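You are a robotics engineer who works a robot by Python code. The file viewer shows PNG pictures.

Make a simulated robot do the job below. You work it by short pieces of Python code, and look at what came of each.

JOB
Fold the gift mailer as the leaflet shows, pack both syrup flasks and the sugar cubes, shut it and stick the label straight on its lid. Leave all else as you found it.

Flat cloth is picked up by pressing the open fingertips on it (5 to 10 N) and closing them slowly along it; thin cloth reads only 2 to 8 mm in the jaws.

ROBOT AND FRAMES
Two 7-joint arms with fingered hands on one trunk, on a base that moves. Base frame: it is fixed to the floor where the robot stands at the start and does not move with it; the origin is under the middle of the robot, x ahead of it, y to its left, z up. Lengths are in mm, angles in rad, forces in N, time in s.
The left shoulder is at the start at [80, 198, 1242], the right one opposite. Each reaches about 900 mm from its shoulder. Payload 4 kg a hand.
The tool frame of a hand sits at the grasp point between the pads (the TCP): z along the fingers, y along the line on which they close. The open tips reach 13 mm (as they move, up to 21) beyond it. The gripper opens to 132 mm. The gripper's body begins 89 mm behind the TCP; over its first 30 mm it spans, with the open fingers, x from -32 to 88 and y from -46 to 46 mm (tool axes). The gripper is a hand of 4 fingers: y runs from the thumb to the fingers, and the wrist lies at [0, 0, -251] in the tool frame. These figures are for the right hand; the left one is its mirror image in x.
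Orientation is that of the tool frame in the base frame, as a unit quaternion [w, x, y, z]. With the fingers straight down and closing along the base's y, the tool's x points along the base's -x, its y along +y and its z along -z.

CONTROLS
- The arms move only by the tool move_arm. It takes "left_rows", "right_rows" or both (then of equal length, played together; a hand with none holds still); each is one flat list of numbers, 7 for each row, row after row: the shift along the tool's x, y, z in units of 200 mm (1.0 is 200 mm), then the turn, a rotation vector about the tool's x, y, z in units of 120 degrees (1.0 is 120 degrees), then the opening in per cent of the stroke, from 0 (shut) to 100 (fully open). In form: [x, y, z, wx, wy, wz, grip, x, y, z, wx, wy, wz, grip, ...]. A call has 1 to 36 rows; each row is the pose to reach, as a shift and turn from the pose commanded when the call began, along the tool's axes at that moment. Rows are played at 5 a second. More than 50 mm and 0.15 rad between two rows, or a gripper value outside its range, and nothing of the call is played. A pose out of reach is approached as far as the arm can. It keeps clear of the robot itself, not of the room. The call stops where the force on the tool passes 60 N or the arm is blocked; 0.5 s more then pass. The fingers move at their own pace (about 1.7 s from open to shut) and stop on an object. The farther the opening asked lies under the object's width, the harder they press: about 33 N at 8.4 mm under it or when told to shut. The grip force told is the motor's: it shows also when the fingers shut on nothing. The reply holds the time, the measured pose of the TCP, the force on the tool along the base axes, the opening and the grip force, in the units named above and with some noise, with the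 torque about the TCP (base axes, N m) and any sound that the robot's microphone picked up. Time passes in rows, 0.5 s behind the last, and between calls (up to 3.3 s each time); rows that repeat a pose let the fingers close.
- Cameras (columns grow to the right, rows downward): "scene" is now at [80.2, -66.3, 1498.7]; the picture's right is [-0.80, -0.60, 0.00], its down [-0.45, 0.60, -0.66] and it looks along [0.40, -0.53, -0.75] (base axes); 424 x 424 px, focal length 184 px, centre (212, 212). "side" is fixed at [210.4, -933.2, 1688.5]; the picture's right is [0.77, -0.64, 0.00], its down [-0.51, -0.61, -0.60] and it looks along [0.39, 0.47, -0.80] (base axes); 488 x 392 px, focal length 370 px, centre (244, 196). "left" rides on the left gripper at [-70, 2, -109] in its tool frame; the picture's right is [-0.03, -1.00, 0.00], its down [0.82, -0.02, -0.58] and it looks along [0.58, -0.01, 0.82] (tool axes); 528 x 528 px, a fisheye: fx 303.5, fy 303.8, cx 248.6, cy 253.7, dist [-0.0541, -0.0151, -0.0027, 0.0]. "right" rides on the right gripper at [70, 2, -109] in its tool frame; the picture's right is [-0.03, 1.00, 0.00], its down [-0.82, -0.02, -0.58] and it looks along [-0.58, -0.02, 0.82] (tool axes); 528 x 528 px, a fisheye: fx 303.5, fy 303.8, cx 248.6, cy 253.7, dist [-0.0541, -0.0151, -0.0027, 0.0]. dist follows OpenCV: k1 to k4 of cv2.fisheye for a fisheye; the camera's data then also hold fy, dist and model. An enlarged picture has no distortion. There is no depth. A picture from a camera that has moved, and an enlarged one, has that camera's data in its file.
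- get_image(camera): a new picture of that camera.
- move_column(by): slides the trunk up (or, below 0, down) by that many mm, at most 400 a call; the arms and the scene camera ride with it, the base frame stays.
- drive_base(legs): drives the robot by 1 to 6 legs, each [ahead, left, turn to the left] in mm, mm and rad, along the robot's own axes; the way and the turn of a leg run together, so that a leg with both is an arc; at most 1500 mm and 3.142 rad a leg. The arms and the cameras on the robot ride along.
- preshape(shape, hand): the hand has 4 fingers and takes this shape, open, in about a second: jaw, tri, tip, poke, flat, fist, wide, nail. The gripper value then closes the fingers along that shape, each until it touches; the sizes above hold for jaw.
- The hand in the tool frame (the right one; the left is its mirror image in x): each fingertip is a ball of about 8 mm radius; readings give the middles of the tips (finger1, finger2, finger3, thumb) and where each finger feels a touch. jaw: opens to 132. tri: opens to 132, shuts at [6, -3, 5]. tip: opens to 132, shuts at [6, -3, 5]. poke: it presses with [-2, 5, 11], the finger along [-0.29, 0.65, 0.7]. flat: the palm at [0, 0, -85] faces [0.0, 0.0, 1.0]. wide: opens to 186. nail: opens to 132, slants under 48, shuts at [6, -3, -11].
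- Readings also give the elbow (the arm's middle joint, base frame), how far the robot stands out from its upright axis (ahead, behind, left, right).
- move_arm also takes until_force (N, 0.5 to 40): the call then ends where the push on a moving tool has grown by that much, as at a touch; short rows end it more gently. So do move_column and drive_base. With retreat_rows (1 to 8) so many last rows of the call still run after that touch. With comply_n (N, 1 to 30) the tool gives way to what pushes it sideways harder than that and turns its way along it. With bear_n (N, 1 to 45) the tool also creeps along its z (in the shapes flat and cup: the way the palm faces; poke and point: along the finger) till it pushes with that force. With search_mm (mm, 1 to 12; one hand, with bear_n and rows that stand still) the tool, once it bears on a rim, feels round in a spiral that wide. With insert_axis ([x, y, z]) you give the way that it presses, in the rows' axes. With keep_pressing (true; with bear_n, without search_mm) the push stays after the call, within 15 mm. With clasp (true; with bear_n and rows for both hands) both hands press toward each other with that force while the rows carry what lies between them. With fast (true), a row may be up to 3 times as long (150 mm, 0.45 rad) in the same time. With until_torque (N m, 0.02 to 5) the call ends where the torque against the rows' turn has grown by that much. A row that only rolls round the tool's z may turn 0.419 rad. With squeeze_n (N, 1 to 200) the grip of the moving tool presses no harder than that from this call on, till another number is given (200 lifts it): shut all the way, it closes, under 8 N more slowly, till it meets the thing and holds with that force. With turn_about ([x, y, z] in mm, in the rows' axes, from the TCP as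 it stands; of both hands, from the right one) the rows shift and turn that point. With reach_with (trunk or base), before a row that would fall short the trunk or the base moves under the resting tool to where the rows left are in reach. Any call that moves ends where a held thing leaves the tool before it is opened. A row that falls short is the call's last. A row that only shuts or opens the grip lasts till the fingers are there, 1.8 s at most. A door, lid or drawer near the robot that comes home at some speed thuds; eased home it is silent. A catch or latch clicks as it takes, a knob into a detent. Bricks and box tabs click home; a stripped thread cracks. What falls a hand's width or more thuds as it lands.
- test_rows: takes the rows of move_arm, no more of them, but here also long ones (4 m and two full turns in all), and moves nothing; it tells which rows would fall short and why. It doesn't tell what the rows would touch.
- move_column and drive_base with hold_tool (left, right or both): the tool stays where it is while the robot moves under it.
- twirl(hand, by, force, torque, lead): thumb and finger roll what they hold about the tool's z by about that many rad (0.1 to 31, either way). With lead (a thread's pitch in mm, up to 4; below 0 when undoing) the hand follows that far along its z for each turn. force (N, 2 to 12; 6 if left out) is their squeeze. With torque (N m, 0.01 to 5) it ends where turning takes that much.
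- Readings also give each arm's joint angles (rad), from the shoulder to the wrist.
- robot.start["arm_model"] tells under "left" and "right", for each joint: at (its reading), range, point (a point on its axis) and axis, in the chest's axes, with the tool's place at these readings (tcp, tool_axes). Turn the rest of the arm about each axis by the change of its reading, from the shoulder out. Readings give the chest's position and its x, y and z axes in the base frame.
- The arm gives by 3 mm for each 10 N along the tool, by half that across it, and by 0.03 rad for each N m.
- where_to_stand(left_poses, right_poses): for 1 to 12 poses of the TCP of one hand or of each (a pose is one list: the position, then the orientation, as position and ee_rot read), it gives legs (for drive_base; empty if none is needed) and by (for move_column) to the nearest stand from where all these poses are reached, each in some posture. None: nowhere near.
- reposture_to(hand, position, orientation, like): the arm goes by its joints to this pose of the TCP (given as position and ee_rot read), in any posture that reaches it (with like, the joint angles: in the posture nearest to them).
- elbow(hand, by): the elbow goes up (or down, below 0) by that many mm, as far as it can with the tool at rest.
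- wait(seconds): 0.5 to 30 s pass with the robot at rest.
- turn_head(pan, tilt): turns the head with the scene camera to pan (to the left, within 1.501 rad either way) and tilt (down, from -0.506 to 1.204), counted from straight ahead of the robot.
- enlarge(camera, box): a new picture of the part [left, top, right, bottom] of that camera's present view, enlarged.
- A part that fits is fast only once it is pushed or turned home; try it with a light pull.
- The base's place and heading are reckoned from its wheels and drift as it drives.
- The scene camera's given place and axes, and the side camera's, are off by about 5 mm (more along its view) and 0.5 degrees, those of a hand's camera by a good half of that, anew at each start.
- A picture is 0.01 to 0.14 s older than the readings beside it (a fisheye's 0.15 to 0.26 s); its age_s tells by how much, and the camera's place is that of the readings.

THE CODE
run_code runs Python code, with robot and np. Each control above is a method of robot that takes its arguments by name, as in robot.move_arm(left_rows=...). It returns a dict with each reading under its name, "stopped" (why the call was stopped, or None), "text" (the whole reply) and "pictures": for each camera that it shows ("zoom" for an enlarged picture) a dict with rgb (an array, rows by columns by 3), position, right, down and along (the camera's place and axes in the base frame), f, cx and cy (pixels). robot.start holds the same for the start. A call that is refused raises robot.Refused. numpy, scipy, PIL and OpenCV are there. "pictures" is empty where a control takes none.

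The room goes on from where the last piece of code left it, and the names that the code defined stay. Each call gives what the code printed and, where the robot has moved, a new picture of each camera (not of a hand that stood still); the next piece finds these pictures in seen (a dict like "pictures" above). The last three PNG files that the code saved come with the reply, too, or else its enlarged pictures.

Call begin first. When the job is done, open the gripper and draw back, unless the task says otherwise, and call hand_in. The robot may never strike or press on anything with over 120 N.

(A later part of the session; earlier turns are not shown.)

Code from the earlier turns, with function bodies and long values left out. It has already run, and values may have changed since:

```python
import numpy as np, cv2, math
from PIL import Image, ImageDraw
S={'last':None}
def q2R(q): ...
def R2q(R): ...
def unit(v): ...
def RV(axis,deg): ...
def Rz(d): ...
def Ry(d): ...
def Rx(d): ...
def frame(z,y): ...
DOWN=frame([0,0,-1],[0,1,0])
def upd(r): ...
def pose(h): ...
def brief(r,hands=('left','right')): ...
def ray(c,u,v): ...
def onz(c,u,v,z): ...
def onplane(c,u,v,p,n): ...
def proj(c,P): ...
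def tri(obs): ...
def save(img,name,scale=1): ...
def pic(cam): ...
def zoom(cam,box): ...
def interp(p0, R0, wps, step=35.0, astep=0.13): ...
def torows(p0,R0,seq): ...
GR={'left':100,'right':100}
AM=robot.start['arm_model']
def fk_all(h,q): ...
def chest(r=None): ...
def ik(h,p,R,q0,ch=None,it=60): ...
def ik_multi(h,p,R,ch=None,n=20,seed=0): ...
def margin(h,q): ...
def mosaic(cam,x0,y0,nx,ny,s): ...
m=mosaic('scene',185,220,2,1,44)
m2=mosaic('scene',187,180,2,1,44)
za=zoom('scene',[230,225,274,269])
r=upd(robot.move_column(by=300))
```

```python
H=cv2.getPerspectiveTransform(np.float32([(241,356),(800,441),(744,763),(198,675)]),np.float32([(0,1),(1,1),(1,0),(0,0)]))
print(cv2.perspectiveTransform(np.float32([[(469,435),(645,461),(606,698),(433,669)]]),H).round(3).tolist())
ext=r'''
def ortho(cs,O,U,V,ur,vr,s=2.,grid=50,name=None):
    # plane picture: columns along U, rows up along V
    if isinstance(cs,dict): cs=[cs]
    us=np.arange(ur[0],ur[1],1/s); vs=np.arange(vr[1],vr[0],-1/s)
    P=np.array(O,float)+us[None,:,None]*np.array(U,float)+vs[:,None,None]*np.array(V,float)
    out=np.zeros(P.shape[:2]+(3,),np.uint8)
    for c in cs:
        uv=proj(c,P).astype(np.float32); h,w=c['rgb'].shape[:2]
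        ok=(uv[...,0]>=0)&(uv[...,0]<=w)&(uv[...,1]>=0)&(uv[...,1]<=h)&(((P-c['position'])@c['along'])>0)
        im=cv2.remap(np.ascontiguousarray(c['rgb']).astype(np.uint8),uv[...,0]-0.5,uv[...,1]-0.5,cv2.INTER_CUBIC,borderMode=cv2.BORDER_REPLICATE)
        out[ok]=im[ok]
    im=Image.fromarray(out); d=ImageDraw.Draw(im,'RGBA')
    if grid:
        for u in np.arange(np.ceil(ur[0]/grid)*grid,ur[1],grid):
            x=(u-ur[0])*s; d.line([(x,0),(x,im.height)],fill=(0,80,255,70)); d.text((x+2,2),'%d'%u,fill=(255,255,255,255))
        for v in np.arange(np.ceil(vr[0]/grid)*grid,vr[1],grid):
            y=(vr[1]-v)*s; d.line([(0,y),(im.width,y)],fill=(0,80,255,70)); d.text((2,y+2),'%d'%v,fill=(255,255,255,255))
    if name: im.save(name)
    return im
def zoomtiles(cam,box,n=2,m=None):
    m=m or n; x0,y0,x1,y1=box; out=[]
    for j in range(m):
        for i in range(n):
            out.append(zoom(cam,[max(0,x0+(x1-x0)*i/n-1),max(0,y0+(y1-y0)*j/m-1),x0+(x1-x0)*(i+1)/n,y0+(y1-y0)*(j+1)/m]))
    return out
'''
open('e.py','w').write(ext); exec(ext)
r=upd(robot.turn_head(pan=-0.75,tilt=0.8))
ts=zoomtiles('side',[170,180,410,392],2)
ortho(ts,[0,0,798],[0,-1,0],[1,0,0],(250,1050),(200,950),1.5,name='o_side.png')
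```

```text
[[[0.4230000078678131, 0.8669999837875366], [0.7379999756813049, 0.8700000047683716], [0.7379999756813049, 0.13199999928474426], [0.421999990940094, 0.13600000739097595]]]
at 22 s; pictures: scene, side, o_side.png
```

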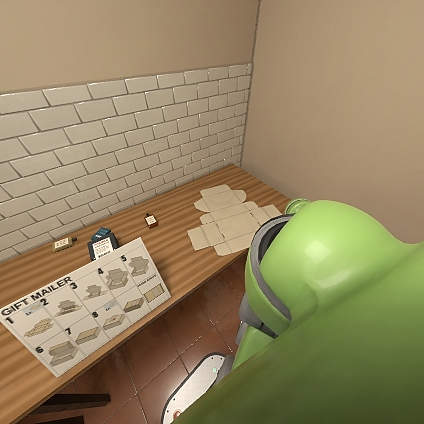

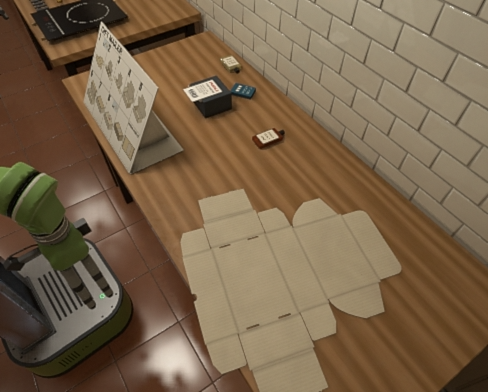

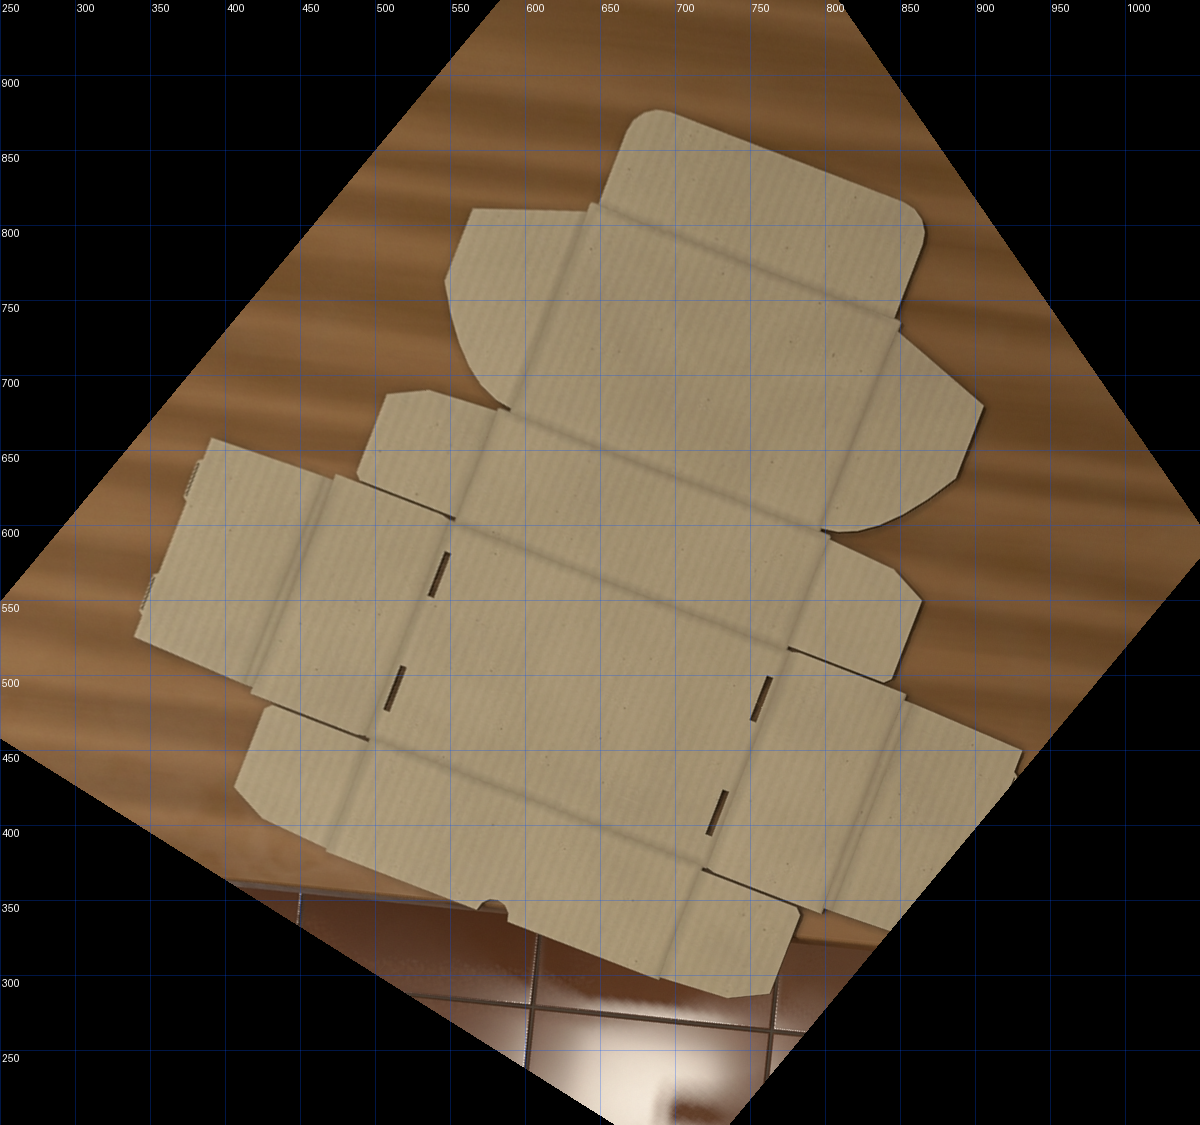

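```python
O=np.array([487.5,-635.7,798.]); th=-21.05
V=Rz(th)@[1,0,0]; U=Rz(th)@[0,-1,0]
ortho(ts,O,U,V,(-310,310),(-180,400),2.4,grid=20,name='o_side.png')
```

```text
at 22 s; pictures: o_side.png
```

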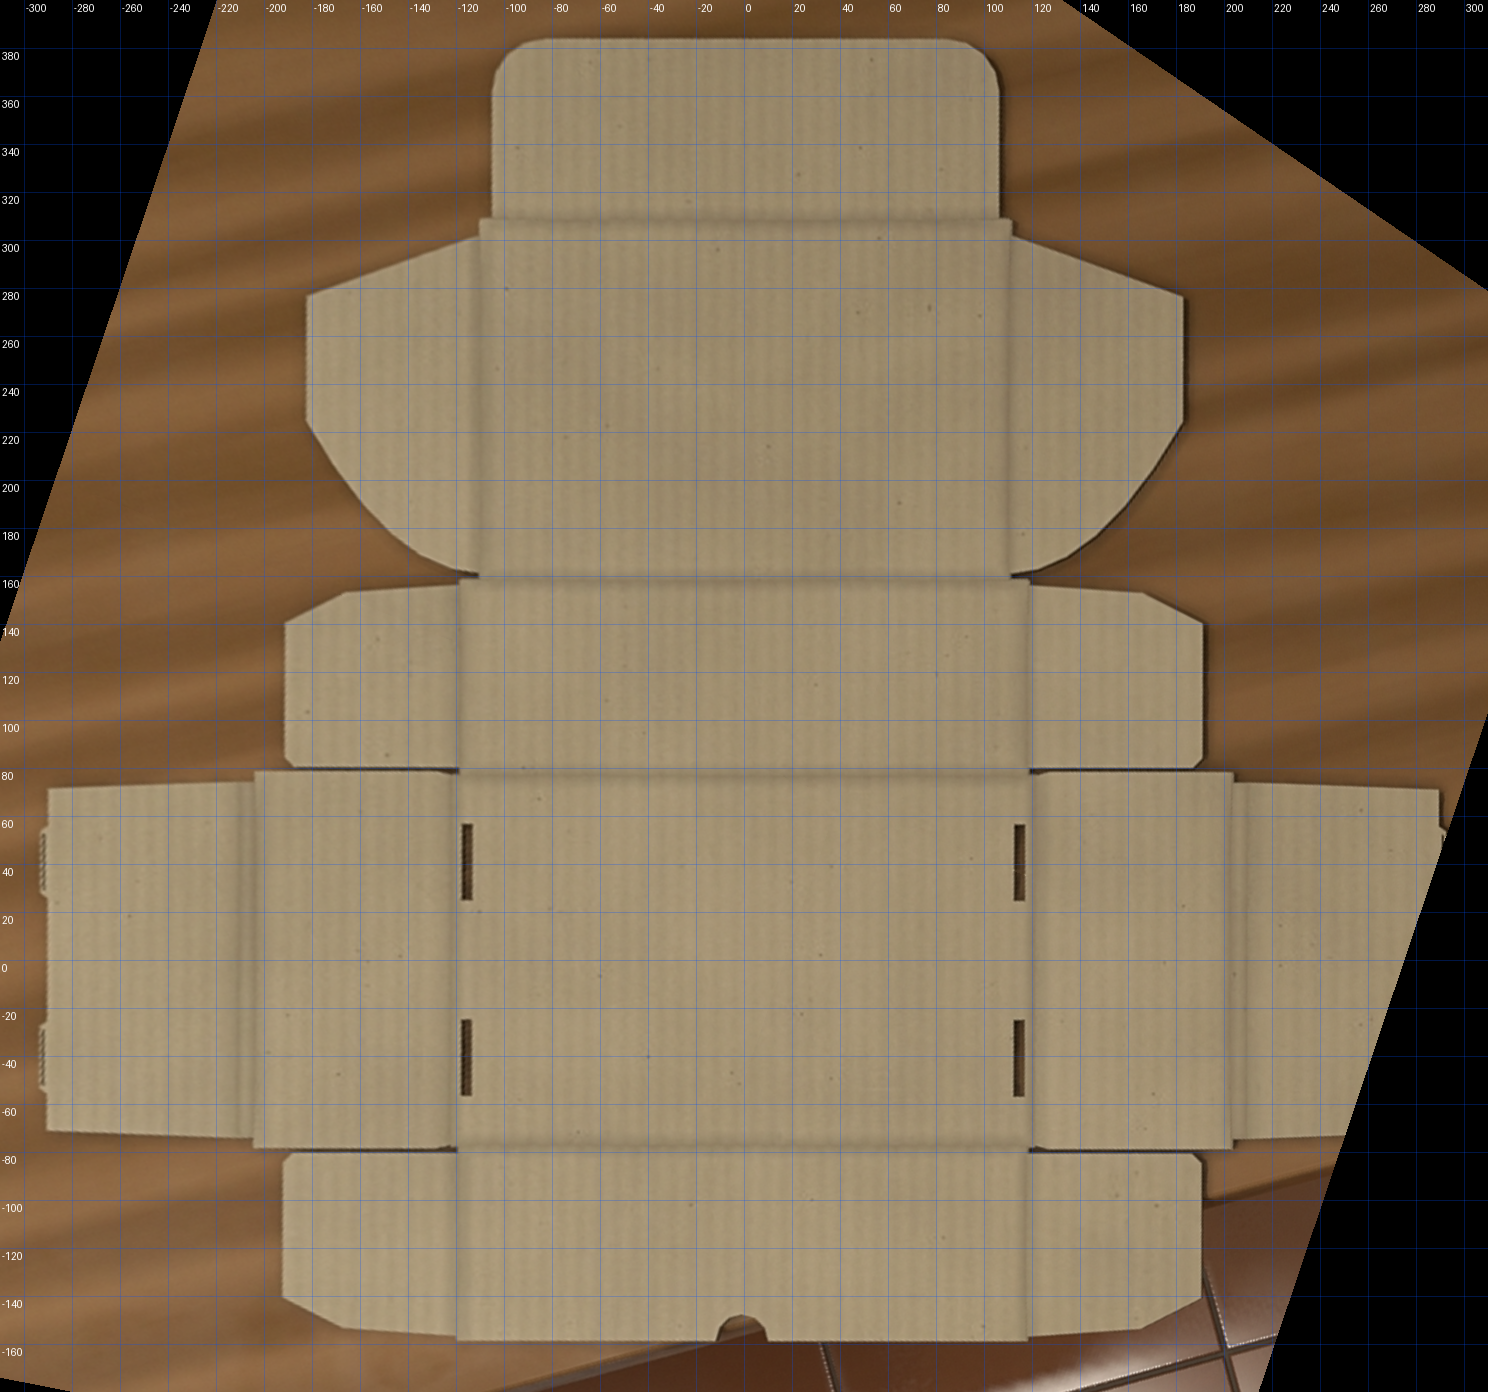

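```python
r=upd(robot.turn_head(pan=-0.1,tilt=0.8))
sc=pic('scene')
ts2=zoomtiles('scene',[60,120,424,400],3,2)
ortho(ts2,[0,0,795],[0,-1,0],[1,0,0],(-600,1300),(100,1300),0.8,grid=100,name='o_scene.png')
ts3=zoomtiles('side',[0,0,488,392],3)
ortho(ts3,[0,0,795],[0,-1,0],[1,0,0],(-600,1300),(100,1300),0.8,grid=100,name='o_side.png')
```

```text
at 24 s; pictures: scene, side, o_scene.png, o_side.png
```

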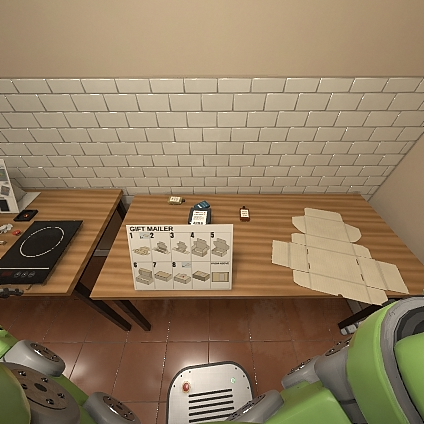

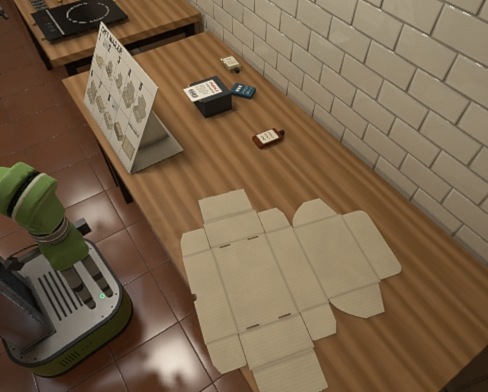

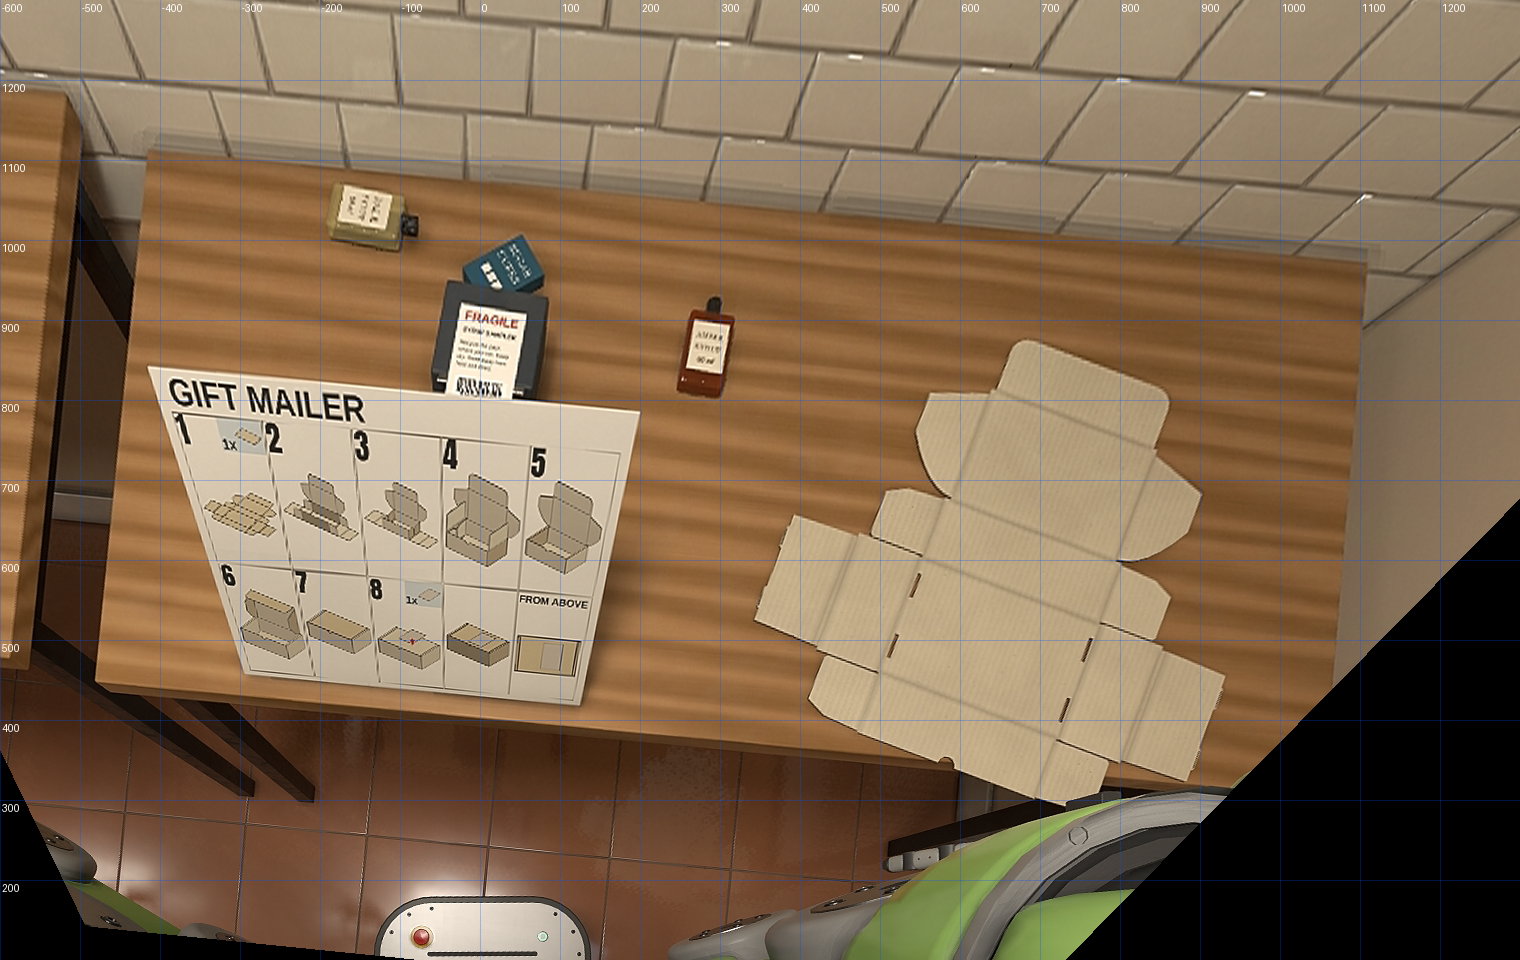

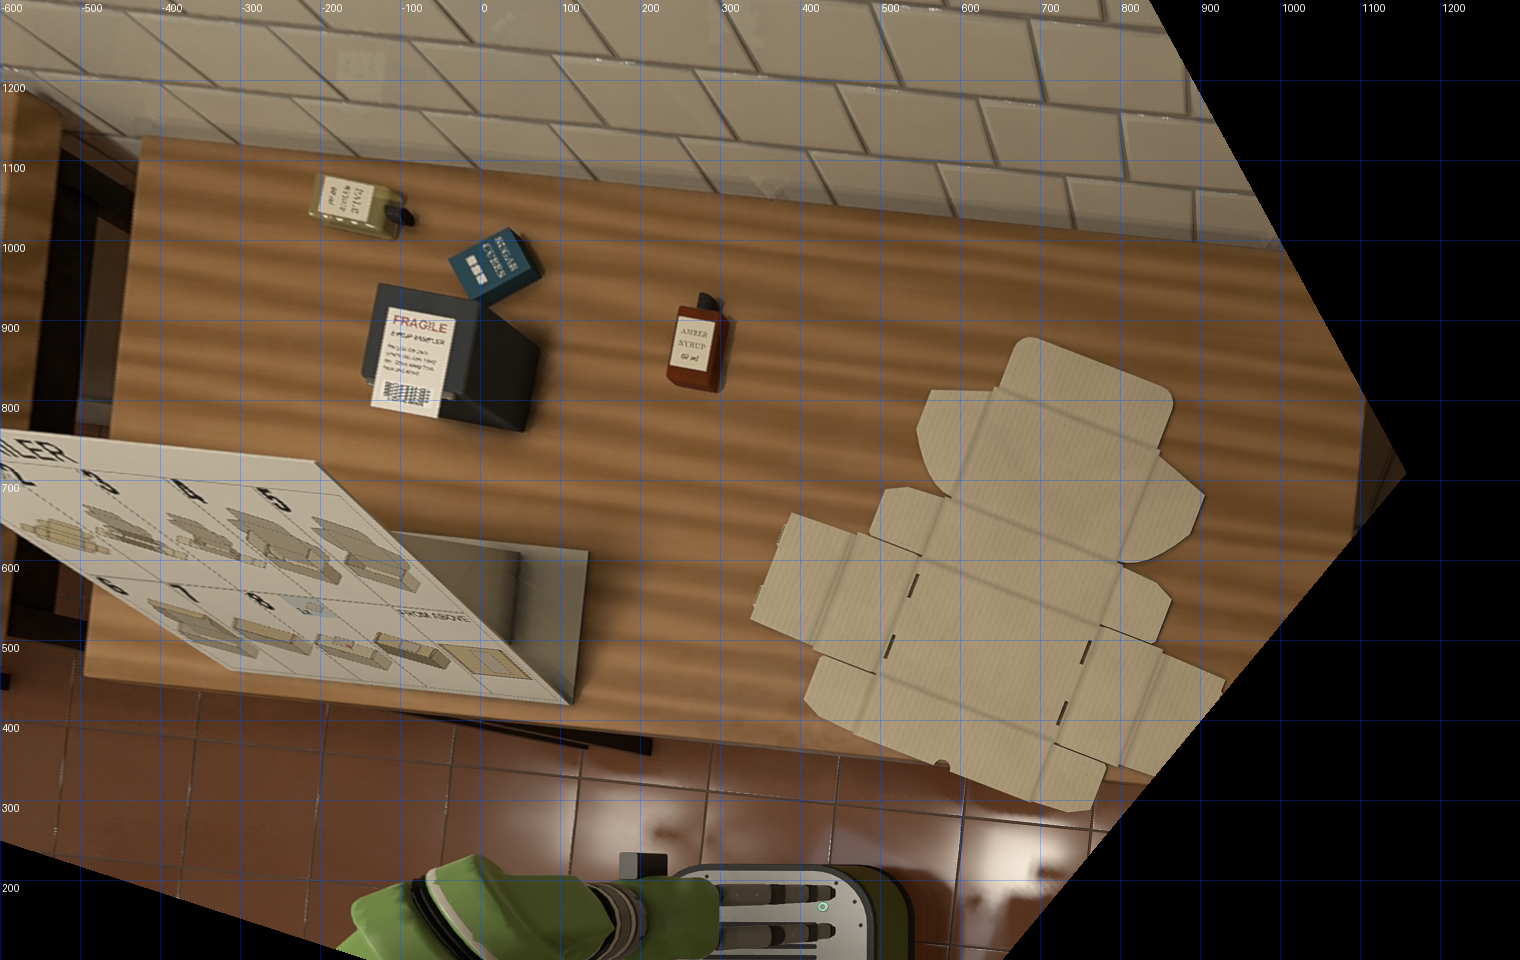

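```python
c0=robot.start['pictures']['right']
for uv in [(75,50),(72,150),(78,230)]: print(onz(c0,*uv,0))
print('leg foot',onz(c0,104,158,0))
import time; t0=time.time()
ch=(np.zeros(3),np.eye(3))
for name,zd in [('down',[0,0,-1]),('fwd45',[1,0,-1]),('back30',[-0.5,0,-0.87]),('in45',[0,1,-1]),('in80',[0,1,-0.17])]:
    print(name)
    for dz in [-600,-520,-440,-360,-280]:
        s=''
        for rad in range(150,900,50):
            ok=False
            for q0 in ([0,-0.5,1.2,1.0,1.8,2.3,0],[0,0.3,0.5,0.8,-1.8,-2.0,0]):
                R=frame(zd,[0.3,1,0.6] if abs(zd[1])<0.5 else [1,0,0])
                for a in (0,180):
                    q,ep,er=ik('right',[78+rad,-196,dz],R@Rz(a),q0,ch,it=40)
                    if ep<2 and er<0.02: ok=True;break
                if ok:break
            s+=' %4d'%rad if ok else '    .'
        print(dz,s)
print(time.time()-t0)
```

```text
[ -105.62 -1096.08     0.  ]
[  305.95 -1159.63     0.  ]
[  666.97 -1235.72     0.  ]
leg foot [  363.73 -1017.26     0.  ]
down
-600   150  200  250  300  350  400  450  500    .    .    .    .    .    .    .
-520   150  200  250  300  350  400  450  500  550    .    .    .    .    .    .
-440   150  200  250  300  350  400  450  500  550  600    .    .    .    .    .
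-360     .    .  250  300  350  400  450  500  550  600    .    .    .    .    .
-280     .    .    .    .    .    .  450  500  550  600  650    .    .    .    .
fwd45
-600   150  200  250  300  350  400  450  500  550  600  650    .    .    .    .
-520     .  200  250  300  350  400  450  500  550  600  650  700    .    .    .
-440     .  200  250  300  350  400  450  500  550  600  650  700  750    .    .
-360     .    .  250  300  350  400  450  500  550  600  650  700  750  800    .
-280     .    .    .  300  350  400  450  500  550  600  650  700  750  800    .
back30
-600   150  200  250  300  350  400    .    .    .    .    .    .    .    .    .
-520   150  200  250  300  350  400  450    .    .    .    .    .    .    .    .
-440     .    .    .  300  350  400  450    .    .    .    .    .    .    .    .
-360     .    .    .    .    .    .    .  500    .    .    .    .    .    .    .
-280     .    .    .    .    .    .    .    .    .    .    .    .    .    .    .
in45
-600   150  200    .    .    .    .    .    .    .    .    .    .    .    .    .
-520   150  200  250  300    .    .    .    .    .    .    .    .    .    .    .
-440     .  200  250  300  350  400    .    .    .    .    .    .    .    .    .
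-360     .    .    .    .  350  400  450  500    .    .    .    .    .    .    .
-280     .    .    .    .    .    .  450  500  550    .    .    .    .    .    .
in80
-600   150  200    .    .    .    .    .    .    .    .    .    .    .    .    .
-520     .    .  250    .    .    .    .    .    .    .    .    .    .    .    .
-440     .    .    .    .    .    .    .    .    .    .    .    .    .    .    .
-360     .    .    .    .    .    .    .    .    .    .    .    .    .    .    .
-280     .    .    .    .    .    .    .    .    .    .    .    .    .    .    .
21.366878747940063
at 24 s; pictures: none, as the robot has not moved
```

```python
kin2=r'''
Z0={}
for h in ('left','right'):
    t,Rt,pts,axs=fk_all(h,np.zeros(7)); Z0[h]=(t,Rt,pts,axs)
def wrap(a): return (a+np.pi)%(2*np.pi)-np.pi
def rot(a,th):
    K=np.array([[0,-a[2],a[1]],[a[2],0,-a[0]],[-a[1],a[0],0]]); return np.eye(3)+math.sin(th)*K+(1-math.cos(th))*K@K
def ika(h,p,R,ch=None,phis=None,m=0.02):
    c,C=ch or chest(); p=C.T@(np.array(p,float)-c); R=C.T@R
    t0,R0,pts,axs=Z0[h]; lo,hi=np.array(AM[h]['range']).T
    W=p-251.4*R[:,2]-pts[1]; az=math.atan2(W[1],W[0]); rr=math.hypot(W[0],W[1])
    sg=1 if h=='left' else -1
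    a5=np.array([0,0,sg*1.]); a6=np.array([0,-0.8660254,sg*0.5]); 
    R0=np.round(R0); out=[]
    for az_,r_ in ((az,rr),(wrap(az+np.pi),-rr)):
        q1=sg*az_
        if abs(q1)>hi[0]-m: continue
        for phi in (phis if phis is not None else np.radians(np.arange(0,180,4))):
            a3=phi-0.1164; ex=r_-307.3*math.sin(a3); ez=-W[2]-307.3*math.cos(a3)
            cc=(ex*ex+ez*ez-168**2-171.8**2)/(2*168*171.8)
            if abs(cc)>1: continue
            for b in (math.acos(cc),-math.acos(cc)):
                q3=b-0.2124
                if not lo[2]+m<q3<hi[2]-m: continue
                q2=math.atan2(ex,ez)-math.atan2(171.8*math.sin(b),168+171.8*math.cos(b)); q4=phi-q2-q3
                if not (lo[1]+m<q2<hi[1]-m and lo[3]+m<q4<hi[3]-m): continue
                A=rot([0,0,1],az_)@rot([0,-1,0],phi); M=A.T@R@R0.T
                c6=(M[2,2]-0.25)/0.75
                if abs(c6)>1: continue
                for q6 in (math.acos(c6),-math.acos(c6)):
                    if abs(q6)>hi[5]-m: continue
                    R6=rot(a6,q6); v=R6[:,2]; w=M[:,2]
                    q5=wrap(sg*(math.atan2(w[1],w[0])-math.atan2(v[1],v[0])))
                    if abs(q5)>hi[4]-m: continue
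                    N=R6.T@rot(a5,q5).T@M; q7=sg*math.atan2(N[1,0],N[0,0])
                    if abs(q7)>hi[6]-m: continue
                    out.append([q1,q2,q3,q4,q5,q6,q7])
    return np.array(out).reshape(-1,7)
'''
open('k2.py','w').write(kin2); exec(kin2)
for h in ('left','right'):
    p,R=pose(h); s=ika(h,p,R,phis=[sum(S['last'][h+'_joint angles'][1:4])],m=0); print(s,S['last'][h+'_joint angles'])
ch=(np.zeros(3),np.eye(3))
for name,zd in [('down',[0,0,-1]),('in20',[0,.34,-.94]),('in45',[0,1,-1]),('in80',[0,1,-0.17]),('out45',[0,-1,-1])]:
    print(name)
    for dz in [-600,-520,-440,-360,-280]:
        s=''
        for rad in range(150,900,50):
            R=frame(zd,[1,0,0]); sol=np.vstack([ika('right',[78+rad,-196,dz],R@Rz(a),ch,phis=np.radians(np.arange(0,180,8))) for a in (0,180)])
            s+=' %4d%s%s'%(rad,'+' if (sol[:,5]>0).any() else ' ','-' if (sol[:,5]<0).any() else ' ') if len(sol) else '    .  '
        print(dz,s)
```

```text
[[ 1.01 -0.22  1.63  0.65  1.87  2.84 -2.2 ]
 [ 1.01 -0.22  1.63  0.65  1.29 -2.84 -2.78]] [1.018, -0.218, 1.635, 0.642, 1.864, 2.847, -2.208]
[[ 1.24 -0.9   1.61  1.34  1.87  2.83 -0.94]
 [ 1.24 -0.9   1.61  1.34  1.27 -2.83 -1.55]] [1.25, -0.909, 1.618, 1.346, 1.862, 2.841, -0.958]
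down
-600   150+-  200+-  250+-  300+-  350+-  400+-  450+-  500+-    .      .      .      .      .      .      .  
-520   150+-  200+-  250+-  300+-  350+-  400+-  450+-  500+-  550+-    .      .      .      .      .      .  
-440   150+-  200+-  250+-  300+-  350+-  400+-  450+-  500+-  550+-  600+-    .      .      .      .      .  
-360     .      .      .      .      .    400+-  450+-  500+-  550+-  600+-    .      .      .      .      .  
-280     .      .      .      .      .      .      .    500+-  550+-  600+-    .      .      .      .      .  
in20
-600   150+-  200+-  250+-  300+-  350+-  400+-  450 -  500 -    .      .      .      .      .      .      .  
-520   150+-  200+-  250+-  300+-  350+-  400+-  450+-  500 -  550 -    .      .      .      .      .      .  
-440   150+-  200+-  250+-  300+-  350+-  400+-  450+-  500+-  550+-  600 -    .      .      .      .      .  
-360     .      .    250+-  300+-  350+-  400+-  450+-  500+-  550+-  600+-    .      .      .      .      .  
-280     .      .      .      .      .      .      .    500+-  550+-  600+-    .      .      .      .      .  
in45
-600   150+-  200+-  250 -  300 -  350 -  400 -  450 -    .      .      .      .      .      .      .      .  
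-520   150+-  200+-  250+-  300 -  350 -  400 -  450 -  500 -    .      .      .      .      .      .      .  
-440     .    200+-  250+-  300+-  350+-  400+-  450 -  500 -  550 -    .      .      .      .      .      .  
-360     .      .      .      .      .    400+-  450+-  500 -  550 -    .      .      .      .      .      .  
-280     .      .      .      .      .      .    450+-  500 -  550+-  600 -    .      .      .      .      .  
in80
-600   150+-  200 -    .      .      .      .      .      .      .      .      .      .      .      .      .  
-520     .      .      .    300 -  350 -    .      .      .      .      .      .      .      .      .      .  
-440     .      .      .      .    350 -  400 -    .      .      .      .      .      .      .      .      .  
-360     .      .      .      .      .      .    450 -  500 -    .      .      .      .      .      .      .  
-280     .      .      .      .      .      .      .    500 -    .      .      .      .      .      .      .  
out45
-600   150+-  200+-  250+-  300+-  350+-  400+-  450+-    .      .      .      .      .      .      .      .  
-520   150+-  200+-  250+-  300+-  350+-  400+-  450+-  500+-    .      .      .      .      .      .      .  
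-440     .    200+-  250+-  300+-  350+-  400+-  450+-  500+-  550+-    .      .      .      .      .      .  
-360     .      .      .      .      .    400+-  450+-  500+-  550+-    .      .      .      .      .      .  
-280     .      .      .      .      .      .    450+-  500+-  550+-  600+-    .      .      .      .      .
at 24 s; pictures: none, as the robot has not moved
```

```python
mv=r'''
def go(left=None,right=None,step=35.,astep=0.13,quiet=False,test=False,**kw):
    seqs={}
    for h,w in (('left',left),('right',right)):
        if w is not None:
            p0,R0=pose(h); seqs[h]=interp(p0,R0,w,step,astep)
    n=max(len(s) for s in seqs.values())
    for h in seqs: seqs[h]+= [seqs[h][-1]]*(n-len(seqs[h]))
    if test:
        a={h+'_rows':torows(*pose(h),[seqs[h][i] for i in np.unique(np.linspace(0,n-1,min(n,36)).astype(int))]) for h in seqs}
        print(robot.test_rows(**a)['text']); return
    i=0; base={h:pose(h) for h in seqs}
    while i<n:
        a={h+'_rows':torows(*base[h],seqs[h][i:i+36]) for h in seqs}
        r=upd(robot.move_arm(**a,**kw)); i+=36
        if r['stopped'] or 'out of reach' in r['text']: break
        base={h:seqs[h][min(i,n)-1][:2] for h in seqs}
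    for h in seqs: GR[h]=seqs[h][-1][2]
    if not quiet or r['stopped'] or 'out of reach' in r['text']: brief(r,tuple(seqs))
    return r
def go1(h,w,**kw): return go(**{h:w},**kw)
def joints(h): return np.array(S['last'][h+'_joint angles'])
def tips(h):
    p,R=pose(h); return p+np.array(S['last'][h+'_fingertips'])@R.T
'''
open('m.py','w').write(mv); exec(mv)
p0,R0=pose('right'); c,C=chest(); sh=c+C@np.array([78.4,-196,0])
go(right=[(sh+Rz(a)@(p0-sh),Rz(a)@R0,100) for a in np.linspace(0,55,9)[1:]])
r=upd(robot.drive_base(legs=[[-18,-594,0],[0,0,-0.094]])); brief(r); print(r['robot x, y, heading'],r['stands out'])
r=upd(robot.turn_head(pan=0,tilt=1.0))
```

```text
t=25.7 stopped=None
 right p=[ 247.1 -436.4  997.6] z=[ 0. -0. -1.] y=[-0.28  0.96 -0.  ] F=[ 0.4 -0.1  0.5] T=[ 0.04  0.01 -0.01] w=131.8 g=0.0
  > right hand out of reach, approached as far as the arm can: row 6 (row 6: the arm would meet the robot's body; short by 20.0 mm and 0.07 rad)
  > right joints allow a turn about the tool's z of: [3.84, 0.0]
t=30.1 stopped=None
 left p=[ 333.2  -74.8 1052.3] z=[ 0. -0. -1.] y=[-1.   -0.01 -0.  ] F=[-0.2 -0.1  0.2] T=[-0.01 -0.04  0.01] w=131.8 g=0.1
 right p=[  192.3 -1058.4   999.5] z=[ 0. -0. -1.] y=[-0.2   0.98 -0.  ] F=[ 0.5 -0.4  0.8] T=[ 0.01 -0.02  0.02] w=131.8 g=0.1
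[-16.0, -604.4, -0.082] [389.0, 275.0, 653.0, 522.0]
at 31 s; pictures: scene, right, left, side
```

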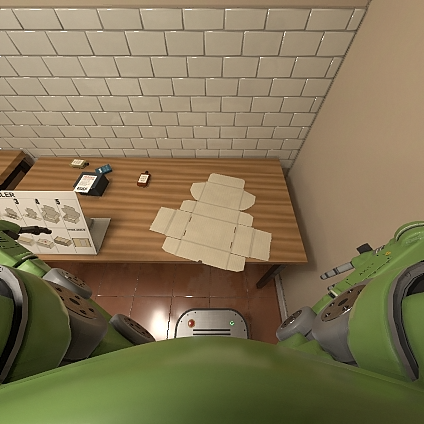

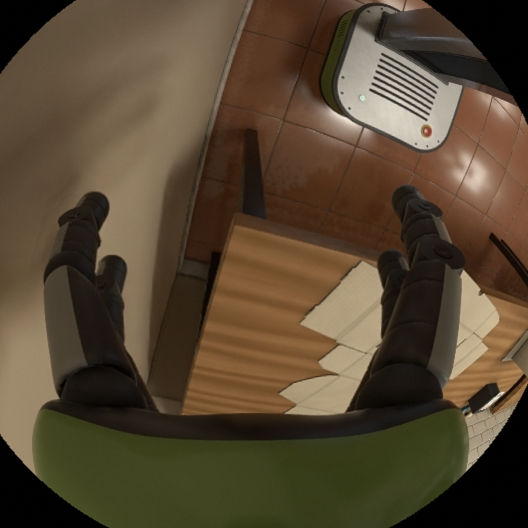

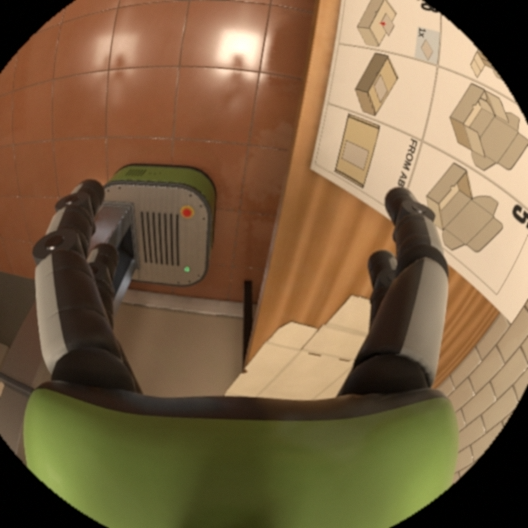

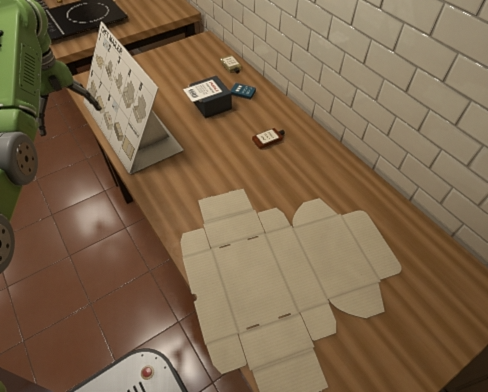

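```python
mv2=r'''
class Halt(Exception): pass
_go=go
def go(left=None,right=None,ok=False,**kw):
    r=_go(left=left,right=right,**kw)
    if r is not None and not ok and (('out of reach' in r['text']) or (r['stopped'] and 'until_force' not in kw)): raise Halt('move fell short')
    return r
def go1(h,w,**kw): return go(**{h:w},**kw)
'''
open('m2.py','w').write(mv2); exec(mv2)
RT=Rz(-5.4)
go(right=[([330,-1000,960],Rz(10)@DOWN,100),([430,-850,940],RT@DOWN,100)],test=True)
go(left=[([380,-250,1000],Rz(100)@DOWN,100),([420,-430,960],Rz(110)@DOWN,100)],test=True)
print(joints('left'),joints('right'),chest())
```

```text
right hand would fall short: row 1, 2, 3, 4, 5, 6, 7, 8, 9, 10, 11 (row 1: the arm would meet the robot's body; short by 30.0 mm and 0.0 rad; another posture of the arm reaches the last pose; with reach_with the robot looks for a place from which the rows are in reach)
right fingertips at the last pose, as now bent (base frame): [[420.0, -774.0, 935.0], [456.0, -777.0, 935.0], [442.0, -925.0, 935.0], [406.0, -921.0, 935.0]]
every row is in reach
left fingertips at the last pose, as now bent (base frame): [[344.0, -438.0, 955.0], [356.0, -471.0, 955.0], [496.0, -421.0, 955.0], [483.0, -387.0, 955.0]]
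[ 1.02 -0.22  1.64  0.64  1.86  2.85 -2.21] [ 0.96 -0.91  1.62  1.35  1.87  2.84 -0.96] (array([ -16., -604., 1347.]), array([[ 1.  ,  0.08,  0.  ],
       [-0.08,  1.  ,  0.  ],
       [-0.  , -0.  ,  1.  ]]))
at 31 s; pictures: scene, side
```

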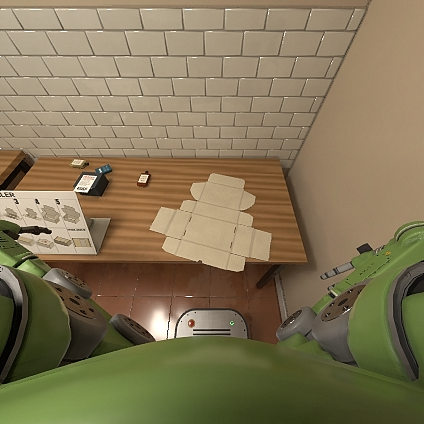

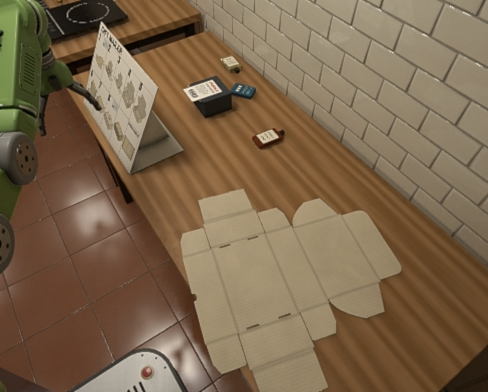

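```python
ex2=r'''
def jpath(h,q1,q0=None,n=11):
    c,C=chest(); q0=joints(h) if q0 is None else q0
    for s in np.linspace(0,1,n):
        t,Rt,pts,axs=fk_all(h,q0+(np.array(q1)-q0)*s); print('%.1f'%s,C@t+c,(C@Rt)[:,2],'wrist',C@pts[5]+c)
def best(h,p,R,sign=None,ch=None,q2min=-0.6):
    s=ika(h,p,R,ch)
    if sign is not None: s=s[s[:,5]*sign>0]
    if len(s)==0: return None
    lo,hi=np.array(AM[h]['range']).T; lo=lo.copy(); lo[1]=q2min-0.3
    mg=np.minimum(s-lo,hi-s); sc=(1/(np.maximum(mg,0.001)+0.05)).sum(1)
    return s[np.argmin(sc)]
def repo(h,p,R,like=None):
    kw={} if like is None else {'like':[float(x) for x in like]}
    r=upd(robot.reposture_to(hand=h,position=[float(x) for x in p],orientation=R2q(R),**kw)); brief(r,(h,)); print(' q',joints(h)); return r
'''
open('e2.py','w').write(ex2); exec(ex2)
pR=[480,-850,960]; RR=RT@DOWN
for sg in (1,-1):
    q=best('right',pR,RR,sg); print(q); jpath('right',q)
```

```text
[ 0.02 -0.14  1.2   0.9   2.12  2.55  0.54]
0.0 [  191.54 -1057.85  1000.34] [ 0. -0. -1.] wrist [  190.94 -1057.1   1251.64]
0.1 [  221.45 -1053.26   992.35] [-0. -0. -1.] wrist [  221.54 -1052.91  1243.65]
0.2 [  252.24 -1045.65   985.13] [-0. -0. -1.] wrist [  252.93 -1045.48  1236.43]
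0.3 [  283.59 -1034.72   978.74] [-0. -0. -1.] wrist [  284.74 -1034.56  1230.04]
0.4 [  315.13 -1020.2    973.22] [-0.01 -0.   -1.  ] wrist [  316.57 -1019.94  1224.52]
0.5 [  346.42 -1001.87   968.6 ] [-0.01 -0.   -1.  ] wrist [  347.97 -1001.46  1219.9 ]
0.6 [ 376.95 -979.59  964.92] [-0.01 -0.   -1.  ] wrist [ 378.43 -979.01 1216.22]
0.7 [ 406.2  -953.26  962.21] [-0.01 -0.   -1.  ] wrist [ 407.42 -952.57 1213.51]
0.8 [ 433.59 -922.88  960.5 ] [-0. -0. -1.] wrist [ 434.4  -922.18 1211.8 ]
0.9 [ 458.53 -888.54  959.8 ] [-0. -0. -1.] wrist [ 458.79 -887.98 1211.1 ]
1.0 [ 480.44 -850.41  960.12] [ 0. -0. -1.] wrist [ 480.04 -850.17 1211.42]
[ 0.02 -0.14  1.2   0.9   1.03 -2.55 -0.55]
0.0 [  191.54 -1057.85  1000.34] [ 0. -0. -1.] wrist [  190.94 -1057.1   1251.64]
0.1 [  147.4  -1156.57  1027.07] [-0.3  -0.41 -0.86] wrist [  221.54 -1052.91  1243.65]
0.2 [  166.74 -1244.74  1109.87] [-0.34 -0.79 -0.5 ] wrist [  252.92 -1045.48  1236.43]
0.3 [  253.79 -1283.45  1214.11] [-0.12 -0.99 -0.06] wrist [  284.73 -1034.57  1230.04]
0.4 [  385.21 -1250.26  1297.98] [ 0.27 -0.92  0.29] wrist [  316.56 -1019.96  1224.51]
0.5 [  519.92 -1149.56  1327.84] [ 0.68 -0.59  0.43] wrist [  347.96 -1001.48  1219.9 ]
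0.6 [  616.15 -1012.04  1290.67] [ 0.95 -0.13  0.3 ] wrist [ 378.42 -979.03 1216.22]
0.7 [ 648.48 -883.15 1198.98] [ 0.96  0.28 -0.06] wrist [ 407.41 -952.6  1213.51]
0.8 [ 617.62 -804.65 1086.27] [ 0.73  0.47 -0.5 ] wrist [ 434.39 -922.22 1211.8 ]
0.9 [ 548.87 -797.06  994.85] [ 0.36  0.36 -0.86] wrist [ 458.78 -888.02 1211.1 ]
1.0 [ 480.42 -850.54  960.12] [ 0. -0. -1.] wrist [ 480.03 -850.22 1211.42]
at 31 s; pictures: none, as the robot has not moved
```

```python
repo('right',pR,RR,best('right',pR,RR,1))
go(left=[([380,-250,1000],Rz(100)@DOWN,100),([430,-430,960],Rz(130)@DOWN,100),([500,-450,960],Rz(174.6)@DOWN,100)],test=True)
go(left=[([380,-250,1000],Rz(100)@DOWN,100),([430,-430,960],Rz(130)@DOWN,100),([500,-450,960],Rz(174.6)@DOWN,100)])
print(joints('left'),joints('right'))
```

```text
t=33.5 stopped=None
 right p=[ 479.6 -850.7  959.2] z=[-0.   -0.01 -1.  ] y=[ 0.09  1.   -0.01] F=[ 0.  -0.1 -0.2] T=[ 0.01  0.02 -0.02] w=131.7 g=0.0
 q [ 0.01 -0.17  1.24  0.87  2.12  2.54  0.56]
every row is in reach
left fingertips at the last pose, as now bent (base frame): [[475.0, -521.0, 955.0], [511.0, -525.0, 955.0], [524.0, -377.0, 955.0], [489.0, -374.0, 955.0]]
t=37.8 stopped=None
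 left p=[ 498.4 -450.1  961.1] z=[-0.  0. -1.] y=[-0.1 -1.  -0. ] F=[ 0.1 -0.6  0.4] T=[ 0.   -0.01 -0.01] w=131.8 g=0.0
  > left joints allow a turn about the tool's z of: [3.665, -2.618]
[-0.   -0.17  1.08  1.08  2.05  2.63  0.47] [ 0.02 -0.17  1.19  0.9   2.16  2.49  0.59]
at 38 s; pictures: scene, right, left, side
```

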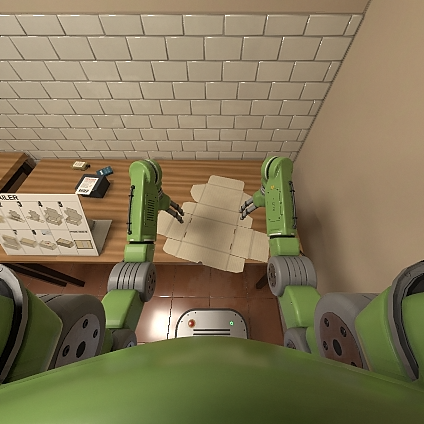

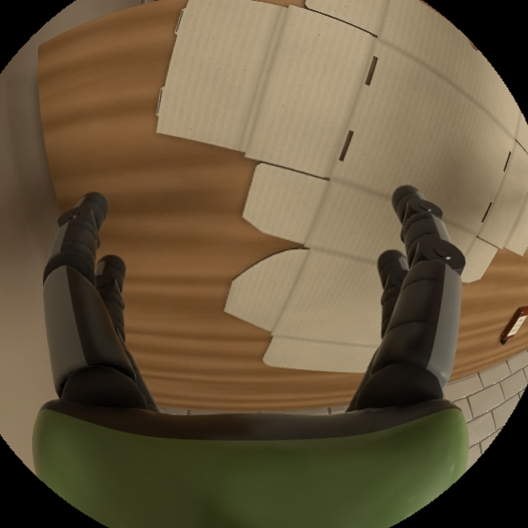

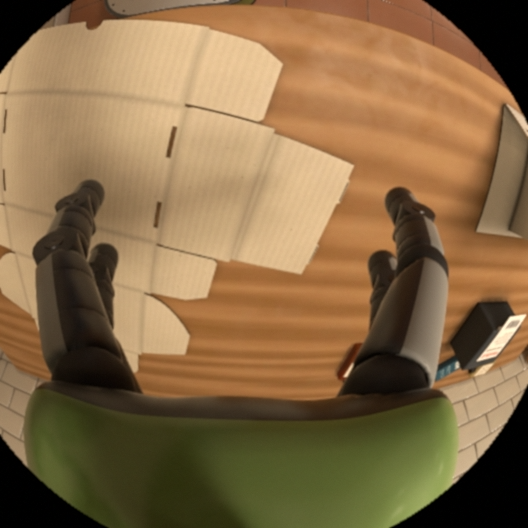

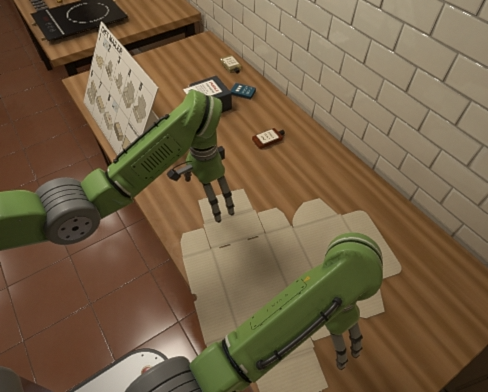

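```python
Rl=frame([0.85,-0.2,-0.5],[-0.2,-1,0])
go(left=[([740,-520,1050],Rl,100)])
p,R=pose('left')
ims=[]
def shot(label):
    global ims
    p,R=pose('left'); c=pic('scene'); uv=proj(c,p-R[:,2]*55); z=zoom('scene',[uv[0]-36,uv[1]-36,uv[0]+36,uv[1]+36])
    im=ortho(z,p,R[:,1],R[:,2],(-110,110),(-170,50),2.0,grid=20); ImageDraw.Draw(im).text((5,20),label); ims.append(np.array(im))
    print(label,S['last']['left_fingertips'],S['last']['left_width'])
shot('jaw100')
go(left=[(p,R,40,3)],quiet=True); shot('jaw40')
go(left=[(p,R,0,3)],quiet=True); shot('jaw0')
for sh in ['poke','flat','nail']:
    upd(robot.preshape(shape=sh,hand='left')); shot(sh)
go(left=[(p,R,30,3)],quiet=True); shot('nail30')
go(left=[(p,R,0,3)],quiet=True); shot('nail0')
save(np.vstack([np.hstack(ims[:4]),np.hstack(ims[4:8])]),'shapes.png')
```

```text
t=41.2 stopped=None
 left p=[ 722.8 -514.3 1043.1] z=[ 0.81 -0.18 -0.56] y=[-0.2  -0.98  0.02] F=[1.3 0.  0.5] T=[ 0.03 -0.01 -0.02] w=131.8 g=0.0
  > left hand out of reach, approached as far as the arm can: row 9 (row 9: joint 5 at its end (1 is at the shoulder); short by 20.0 mm and 0.087 rad)
  > left joints allow a turn about the tool's z of: [4.014, -1.745]
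Traceback (most recent call last):
  File "code19", line 3, in <module>
    go(left=[([740,-520,1050],Rl,100)])
    ~~^^^^^^^^^^^^^^^^^^^^^^^^^^^^^^^^^
Halt: move fell short
at 41 s; pictures: scene, left, side
```

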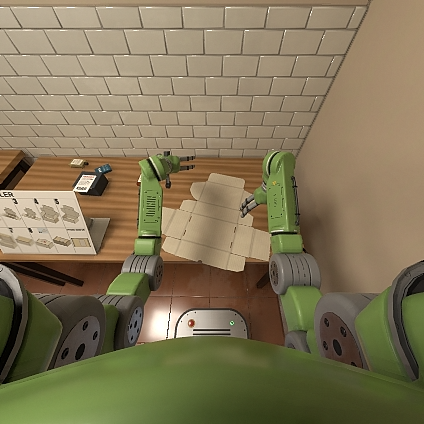

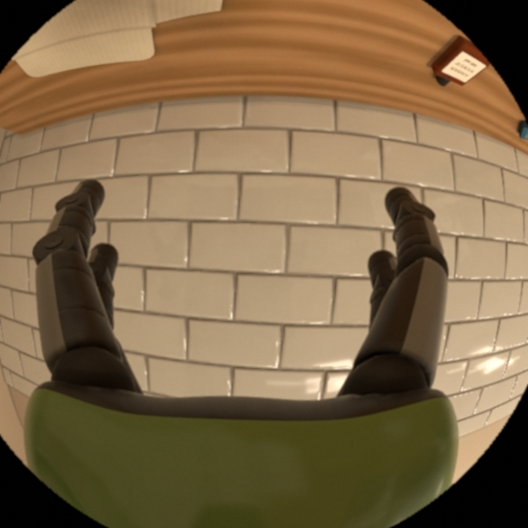

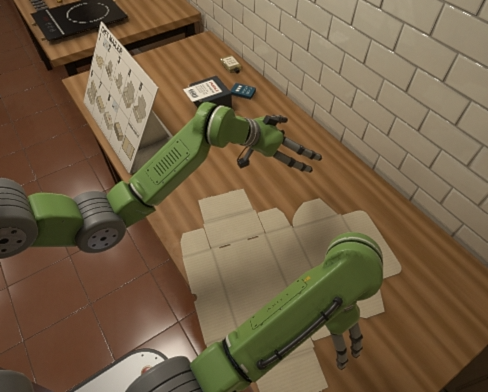

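```python
p,R=pose('left'); sd=pic('side')
d=unit(sd['position']-p); x=unit(d-R[:,2]*(d@R[:,2])); R2=np.column_stack([x,np.cross(R[:,2],x),R[:,2]])
print(d@R[:,2])
go(left=[(p,R2,100)])
ims=[]
def shot(label):
    global ims
    p,R=pose('left'); uv=proj(sd,p-R[:,2]*65); z=zoom('side',[uv[0]-70,uv[1]-60,uv[0]+70,uv[1]+60])
    im=ortho(z,p+R[:,0]*0,R[:,1],R[:,2],(-110,110),(-200,50),1.8,grid=20); ImageDraw.Draw(im).text((5,20),label); ims.append(np.array(im))
    print(label,S['last']['left_fingertips'],S['last']['left_width'])
p,R=pose('left')
shot('jaw100')
go(left=[(p,R,40,3)],quiet=True); shot('jaw40')
go(left=[(p,R,0,3)],quiet=True); shot('jaw0')
for sh in ['poke','flat','nail']:
    upd(robot.preshape(shape=sh,hand='left')); shot(sh)
go(left=[(p,R,30,3)],quiet=True); shot('nail30')
go(left=[(p,R,0,3)],quiet=True); shot('nail0')
save(np.vstack([np.hstack(ims[:4]),np.hstack(ims[4:8])]),'shapes.png')
```

```text
-0.7606503343813342
t=43.4 stopped=None
 left p=[ 722.5 -513.9 1042.7] z=[ 0.8  -0.18 -0.56] y=[-0.59 -0.38 -0.71] F=[-0.2 -0.9 -0.7] T=[-0.01  0.02  0.01] w=131.8 g=0.2
  > left joints allow a turn about the tool's z of: [2.967, -2.967]
jaw100 [[-18.0, 74.6, 5.2], [18.1, 73.8, 4.9], [17.8, -74.9, 4.8], [-17.7, -73.7, 4.7]] 131.8
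jaw40 [[-17.3, 33.8, 6.0], [17.8, 33.7, 5.9], [18.0, -34.3, 6.0], [-18.9, -34.8, 4.9]] 52.1
jaw0 [[-17.9, 20.0, 6.3], [18.2, 19.4, 5.8], [17.9, -20.1, 5.7], [-18.6, -20.4, 4.5]] 22.9
poke [[-17.3, 9.1, -30.0], [17.9, 9.8, -30.3], [18.5, -10.2, -30.1], [-1.3, 3.1, 6.5]] 0.1
flat [[-18.2, 17.7, 15.0], [18.4, 11.7, 14.0], [18.1, -10.8, 13.3], [-8.2, 21.9, 2.0]] 0.1
nail [[-17.6, 69.4, 6.5], [17.8, 71.6, 6.4], [17.6, -67.6, 7.3], [-18.4, -71.5, 6.4]] 131.8
nail30 [[-17.8, 42.9, 2.8], [18.1, 44.8, 4.4], [18.6, -42.7, 3.6], [-17.7, -51.5, 6.3]] 81.7
nail0 [[-18.7, 16.7, -10.7], [17.6, 17.4, -11.0], [17.7, -17.2, -11.6], [-18.2, -25.1, -10.5]] 25.4
at 53 s; pictures: scene, left, side, shapes.png
```

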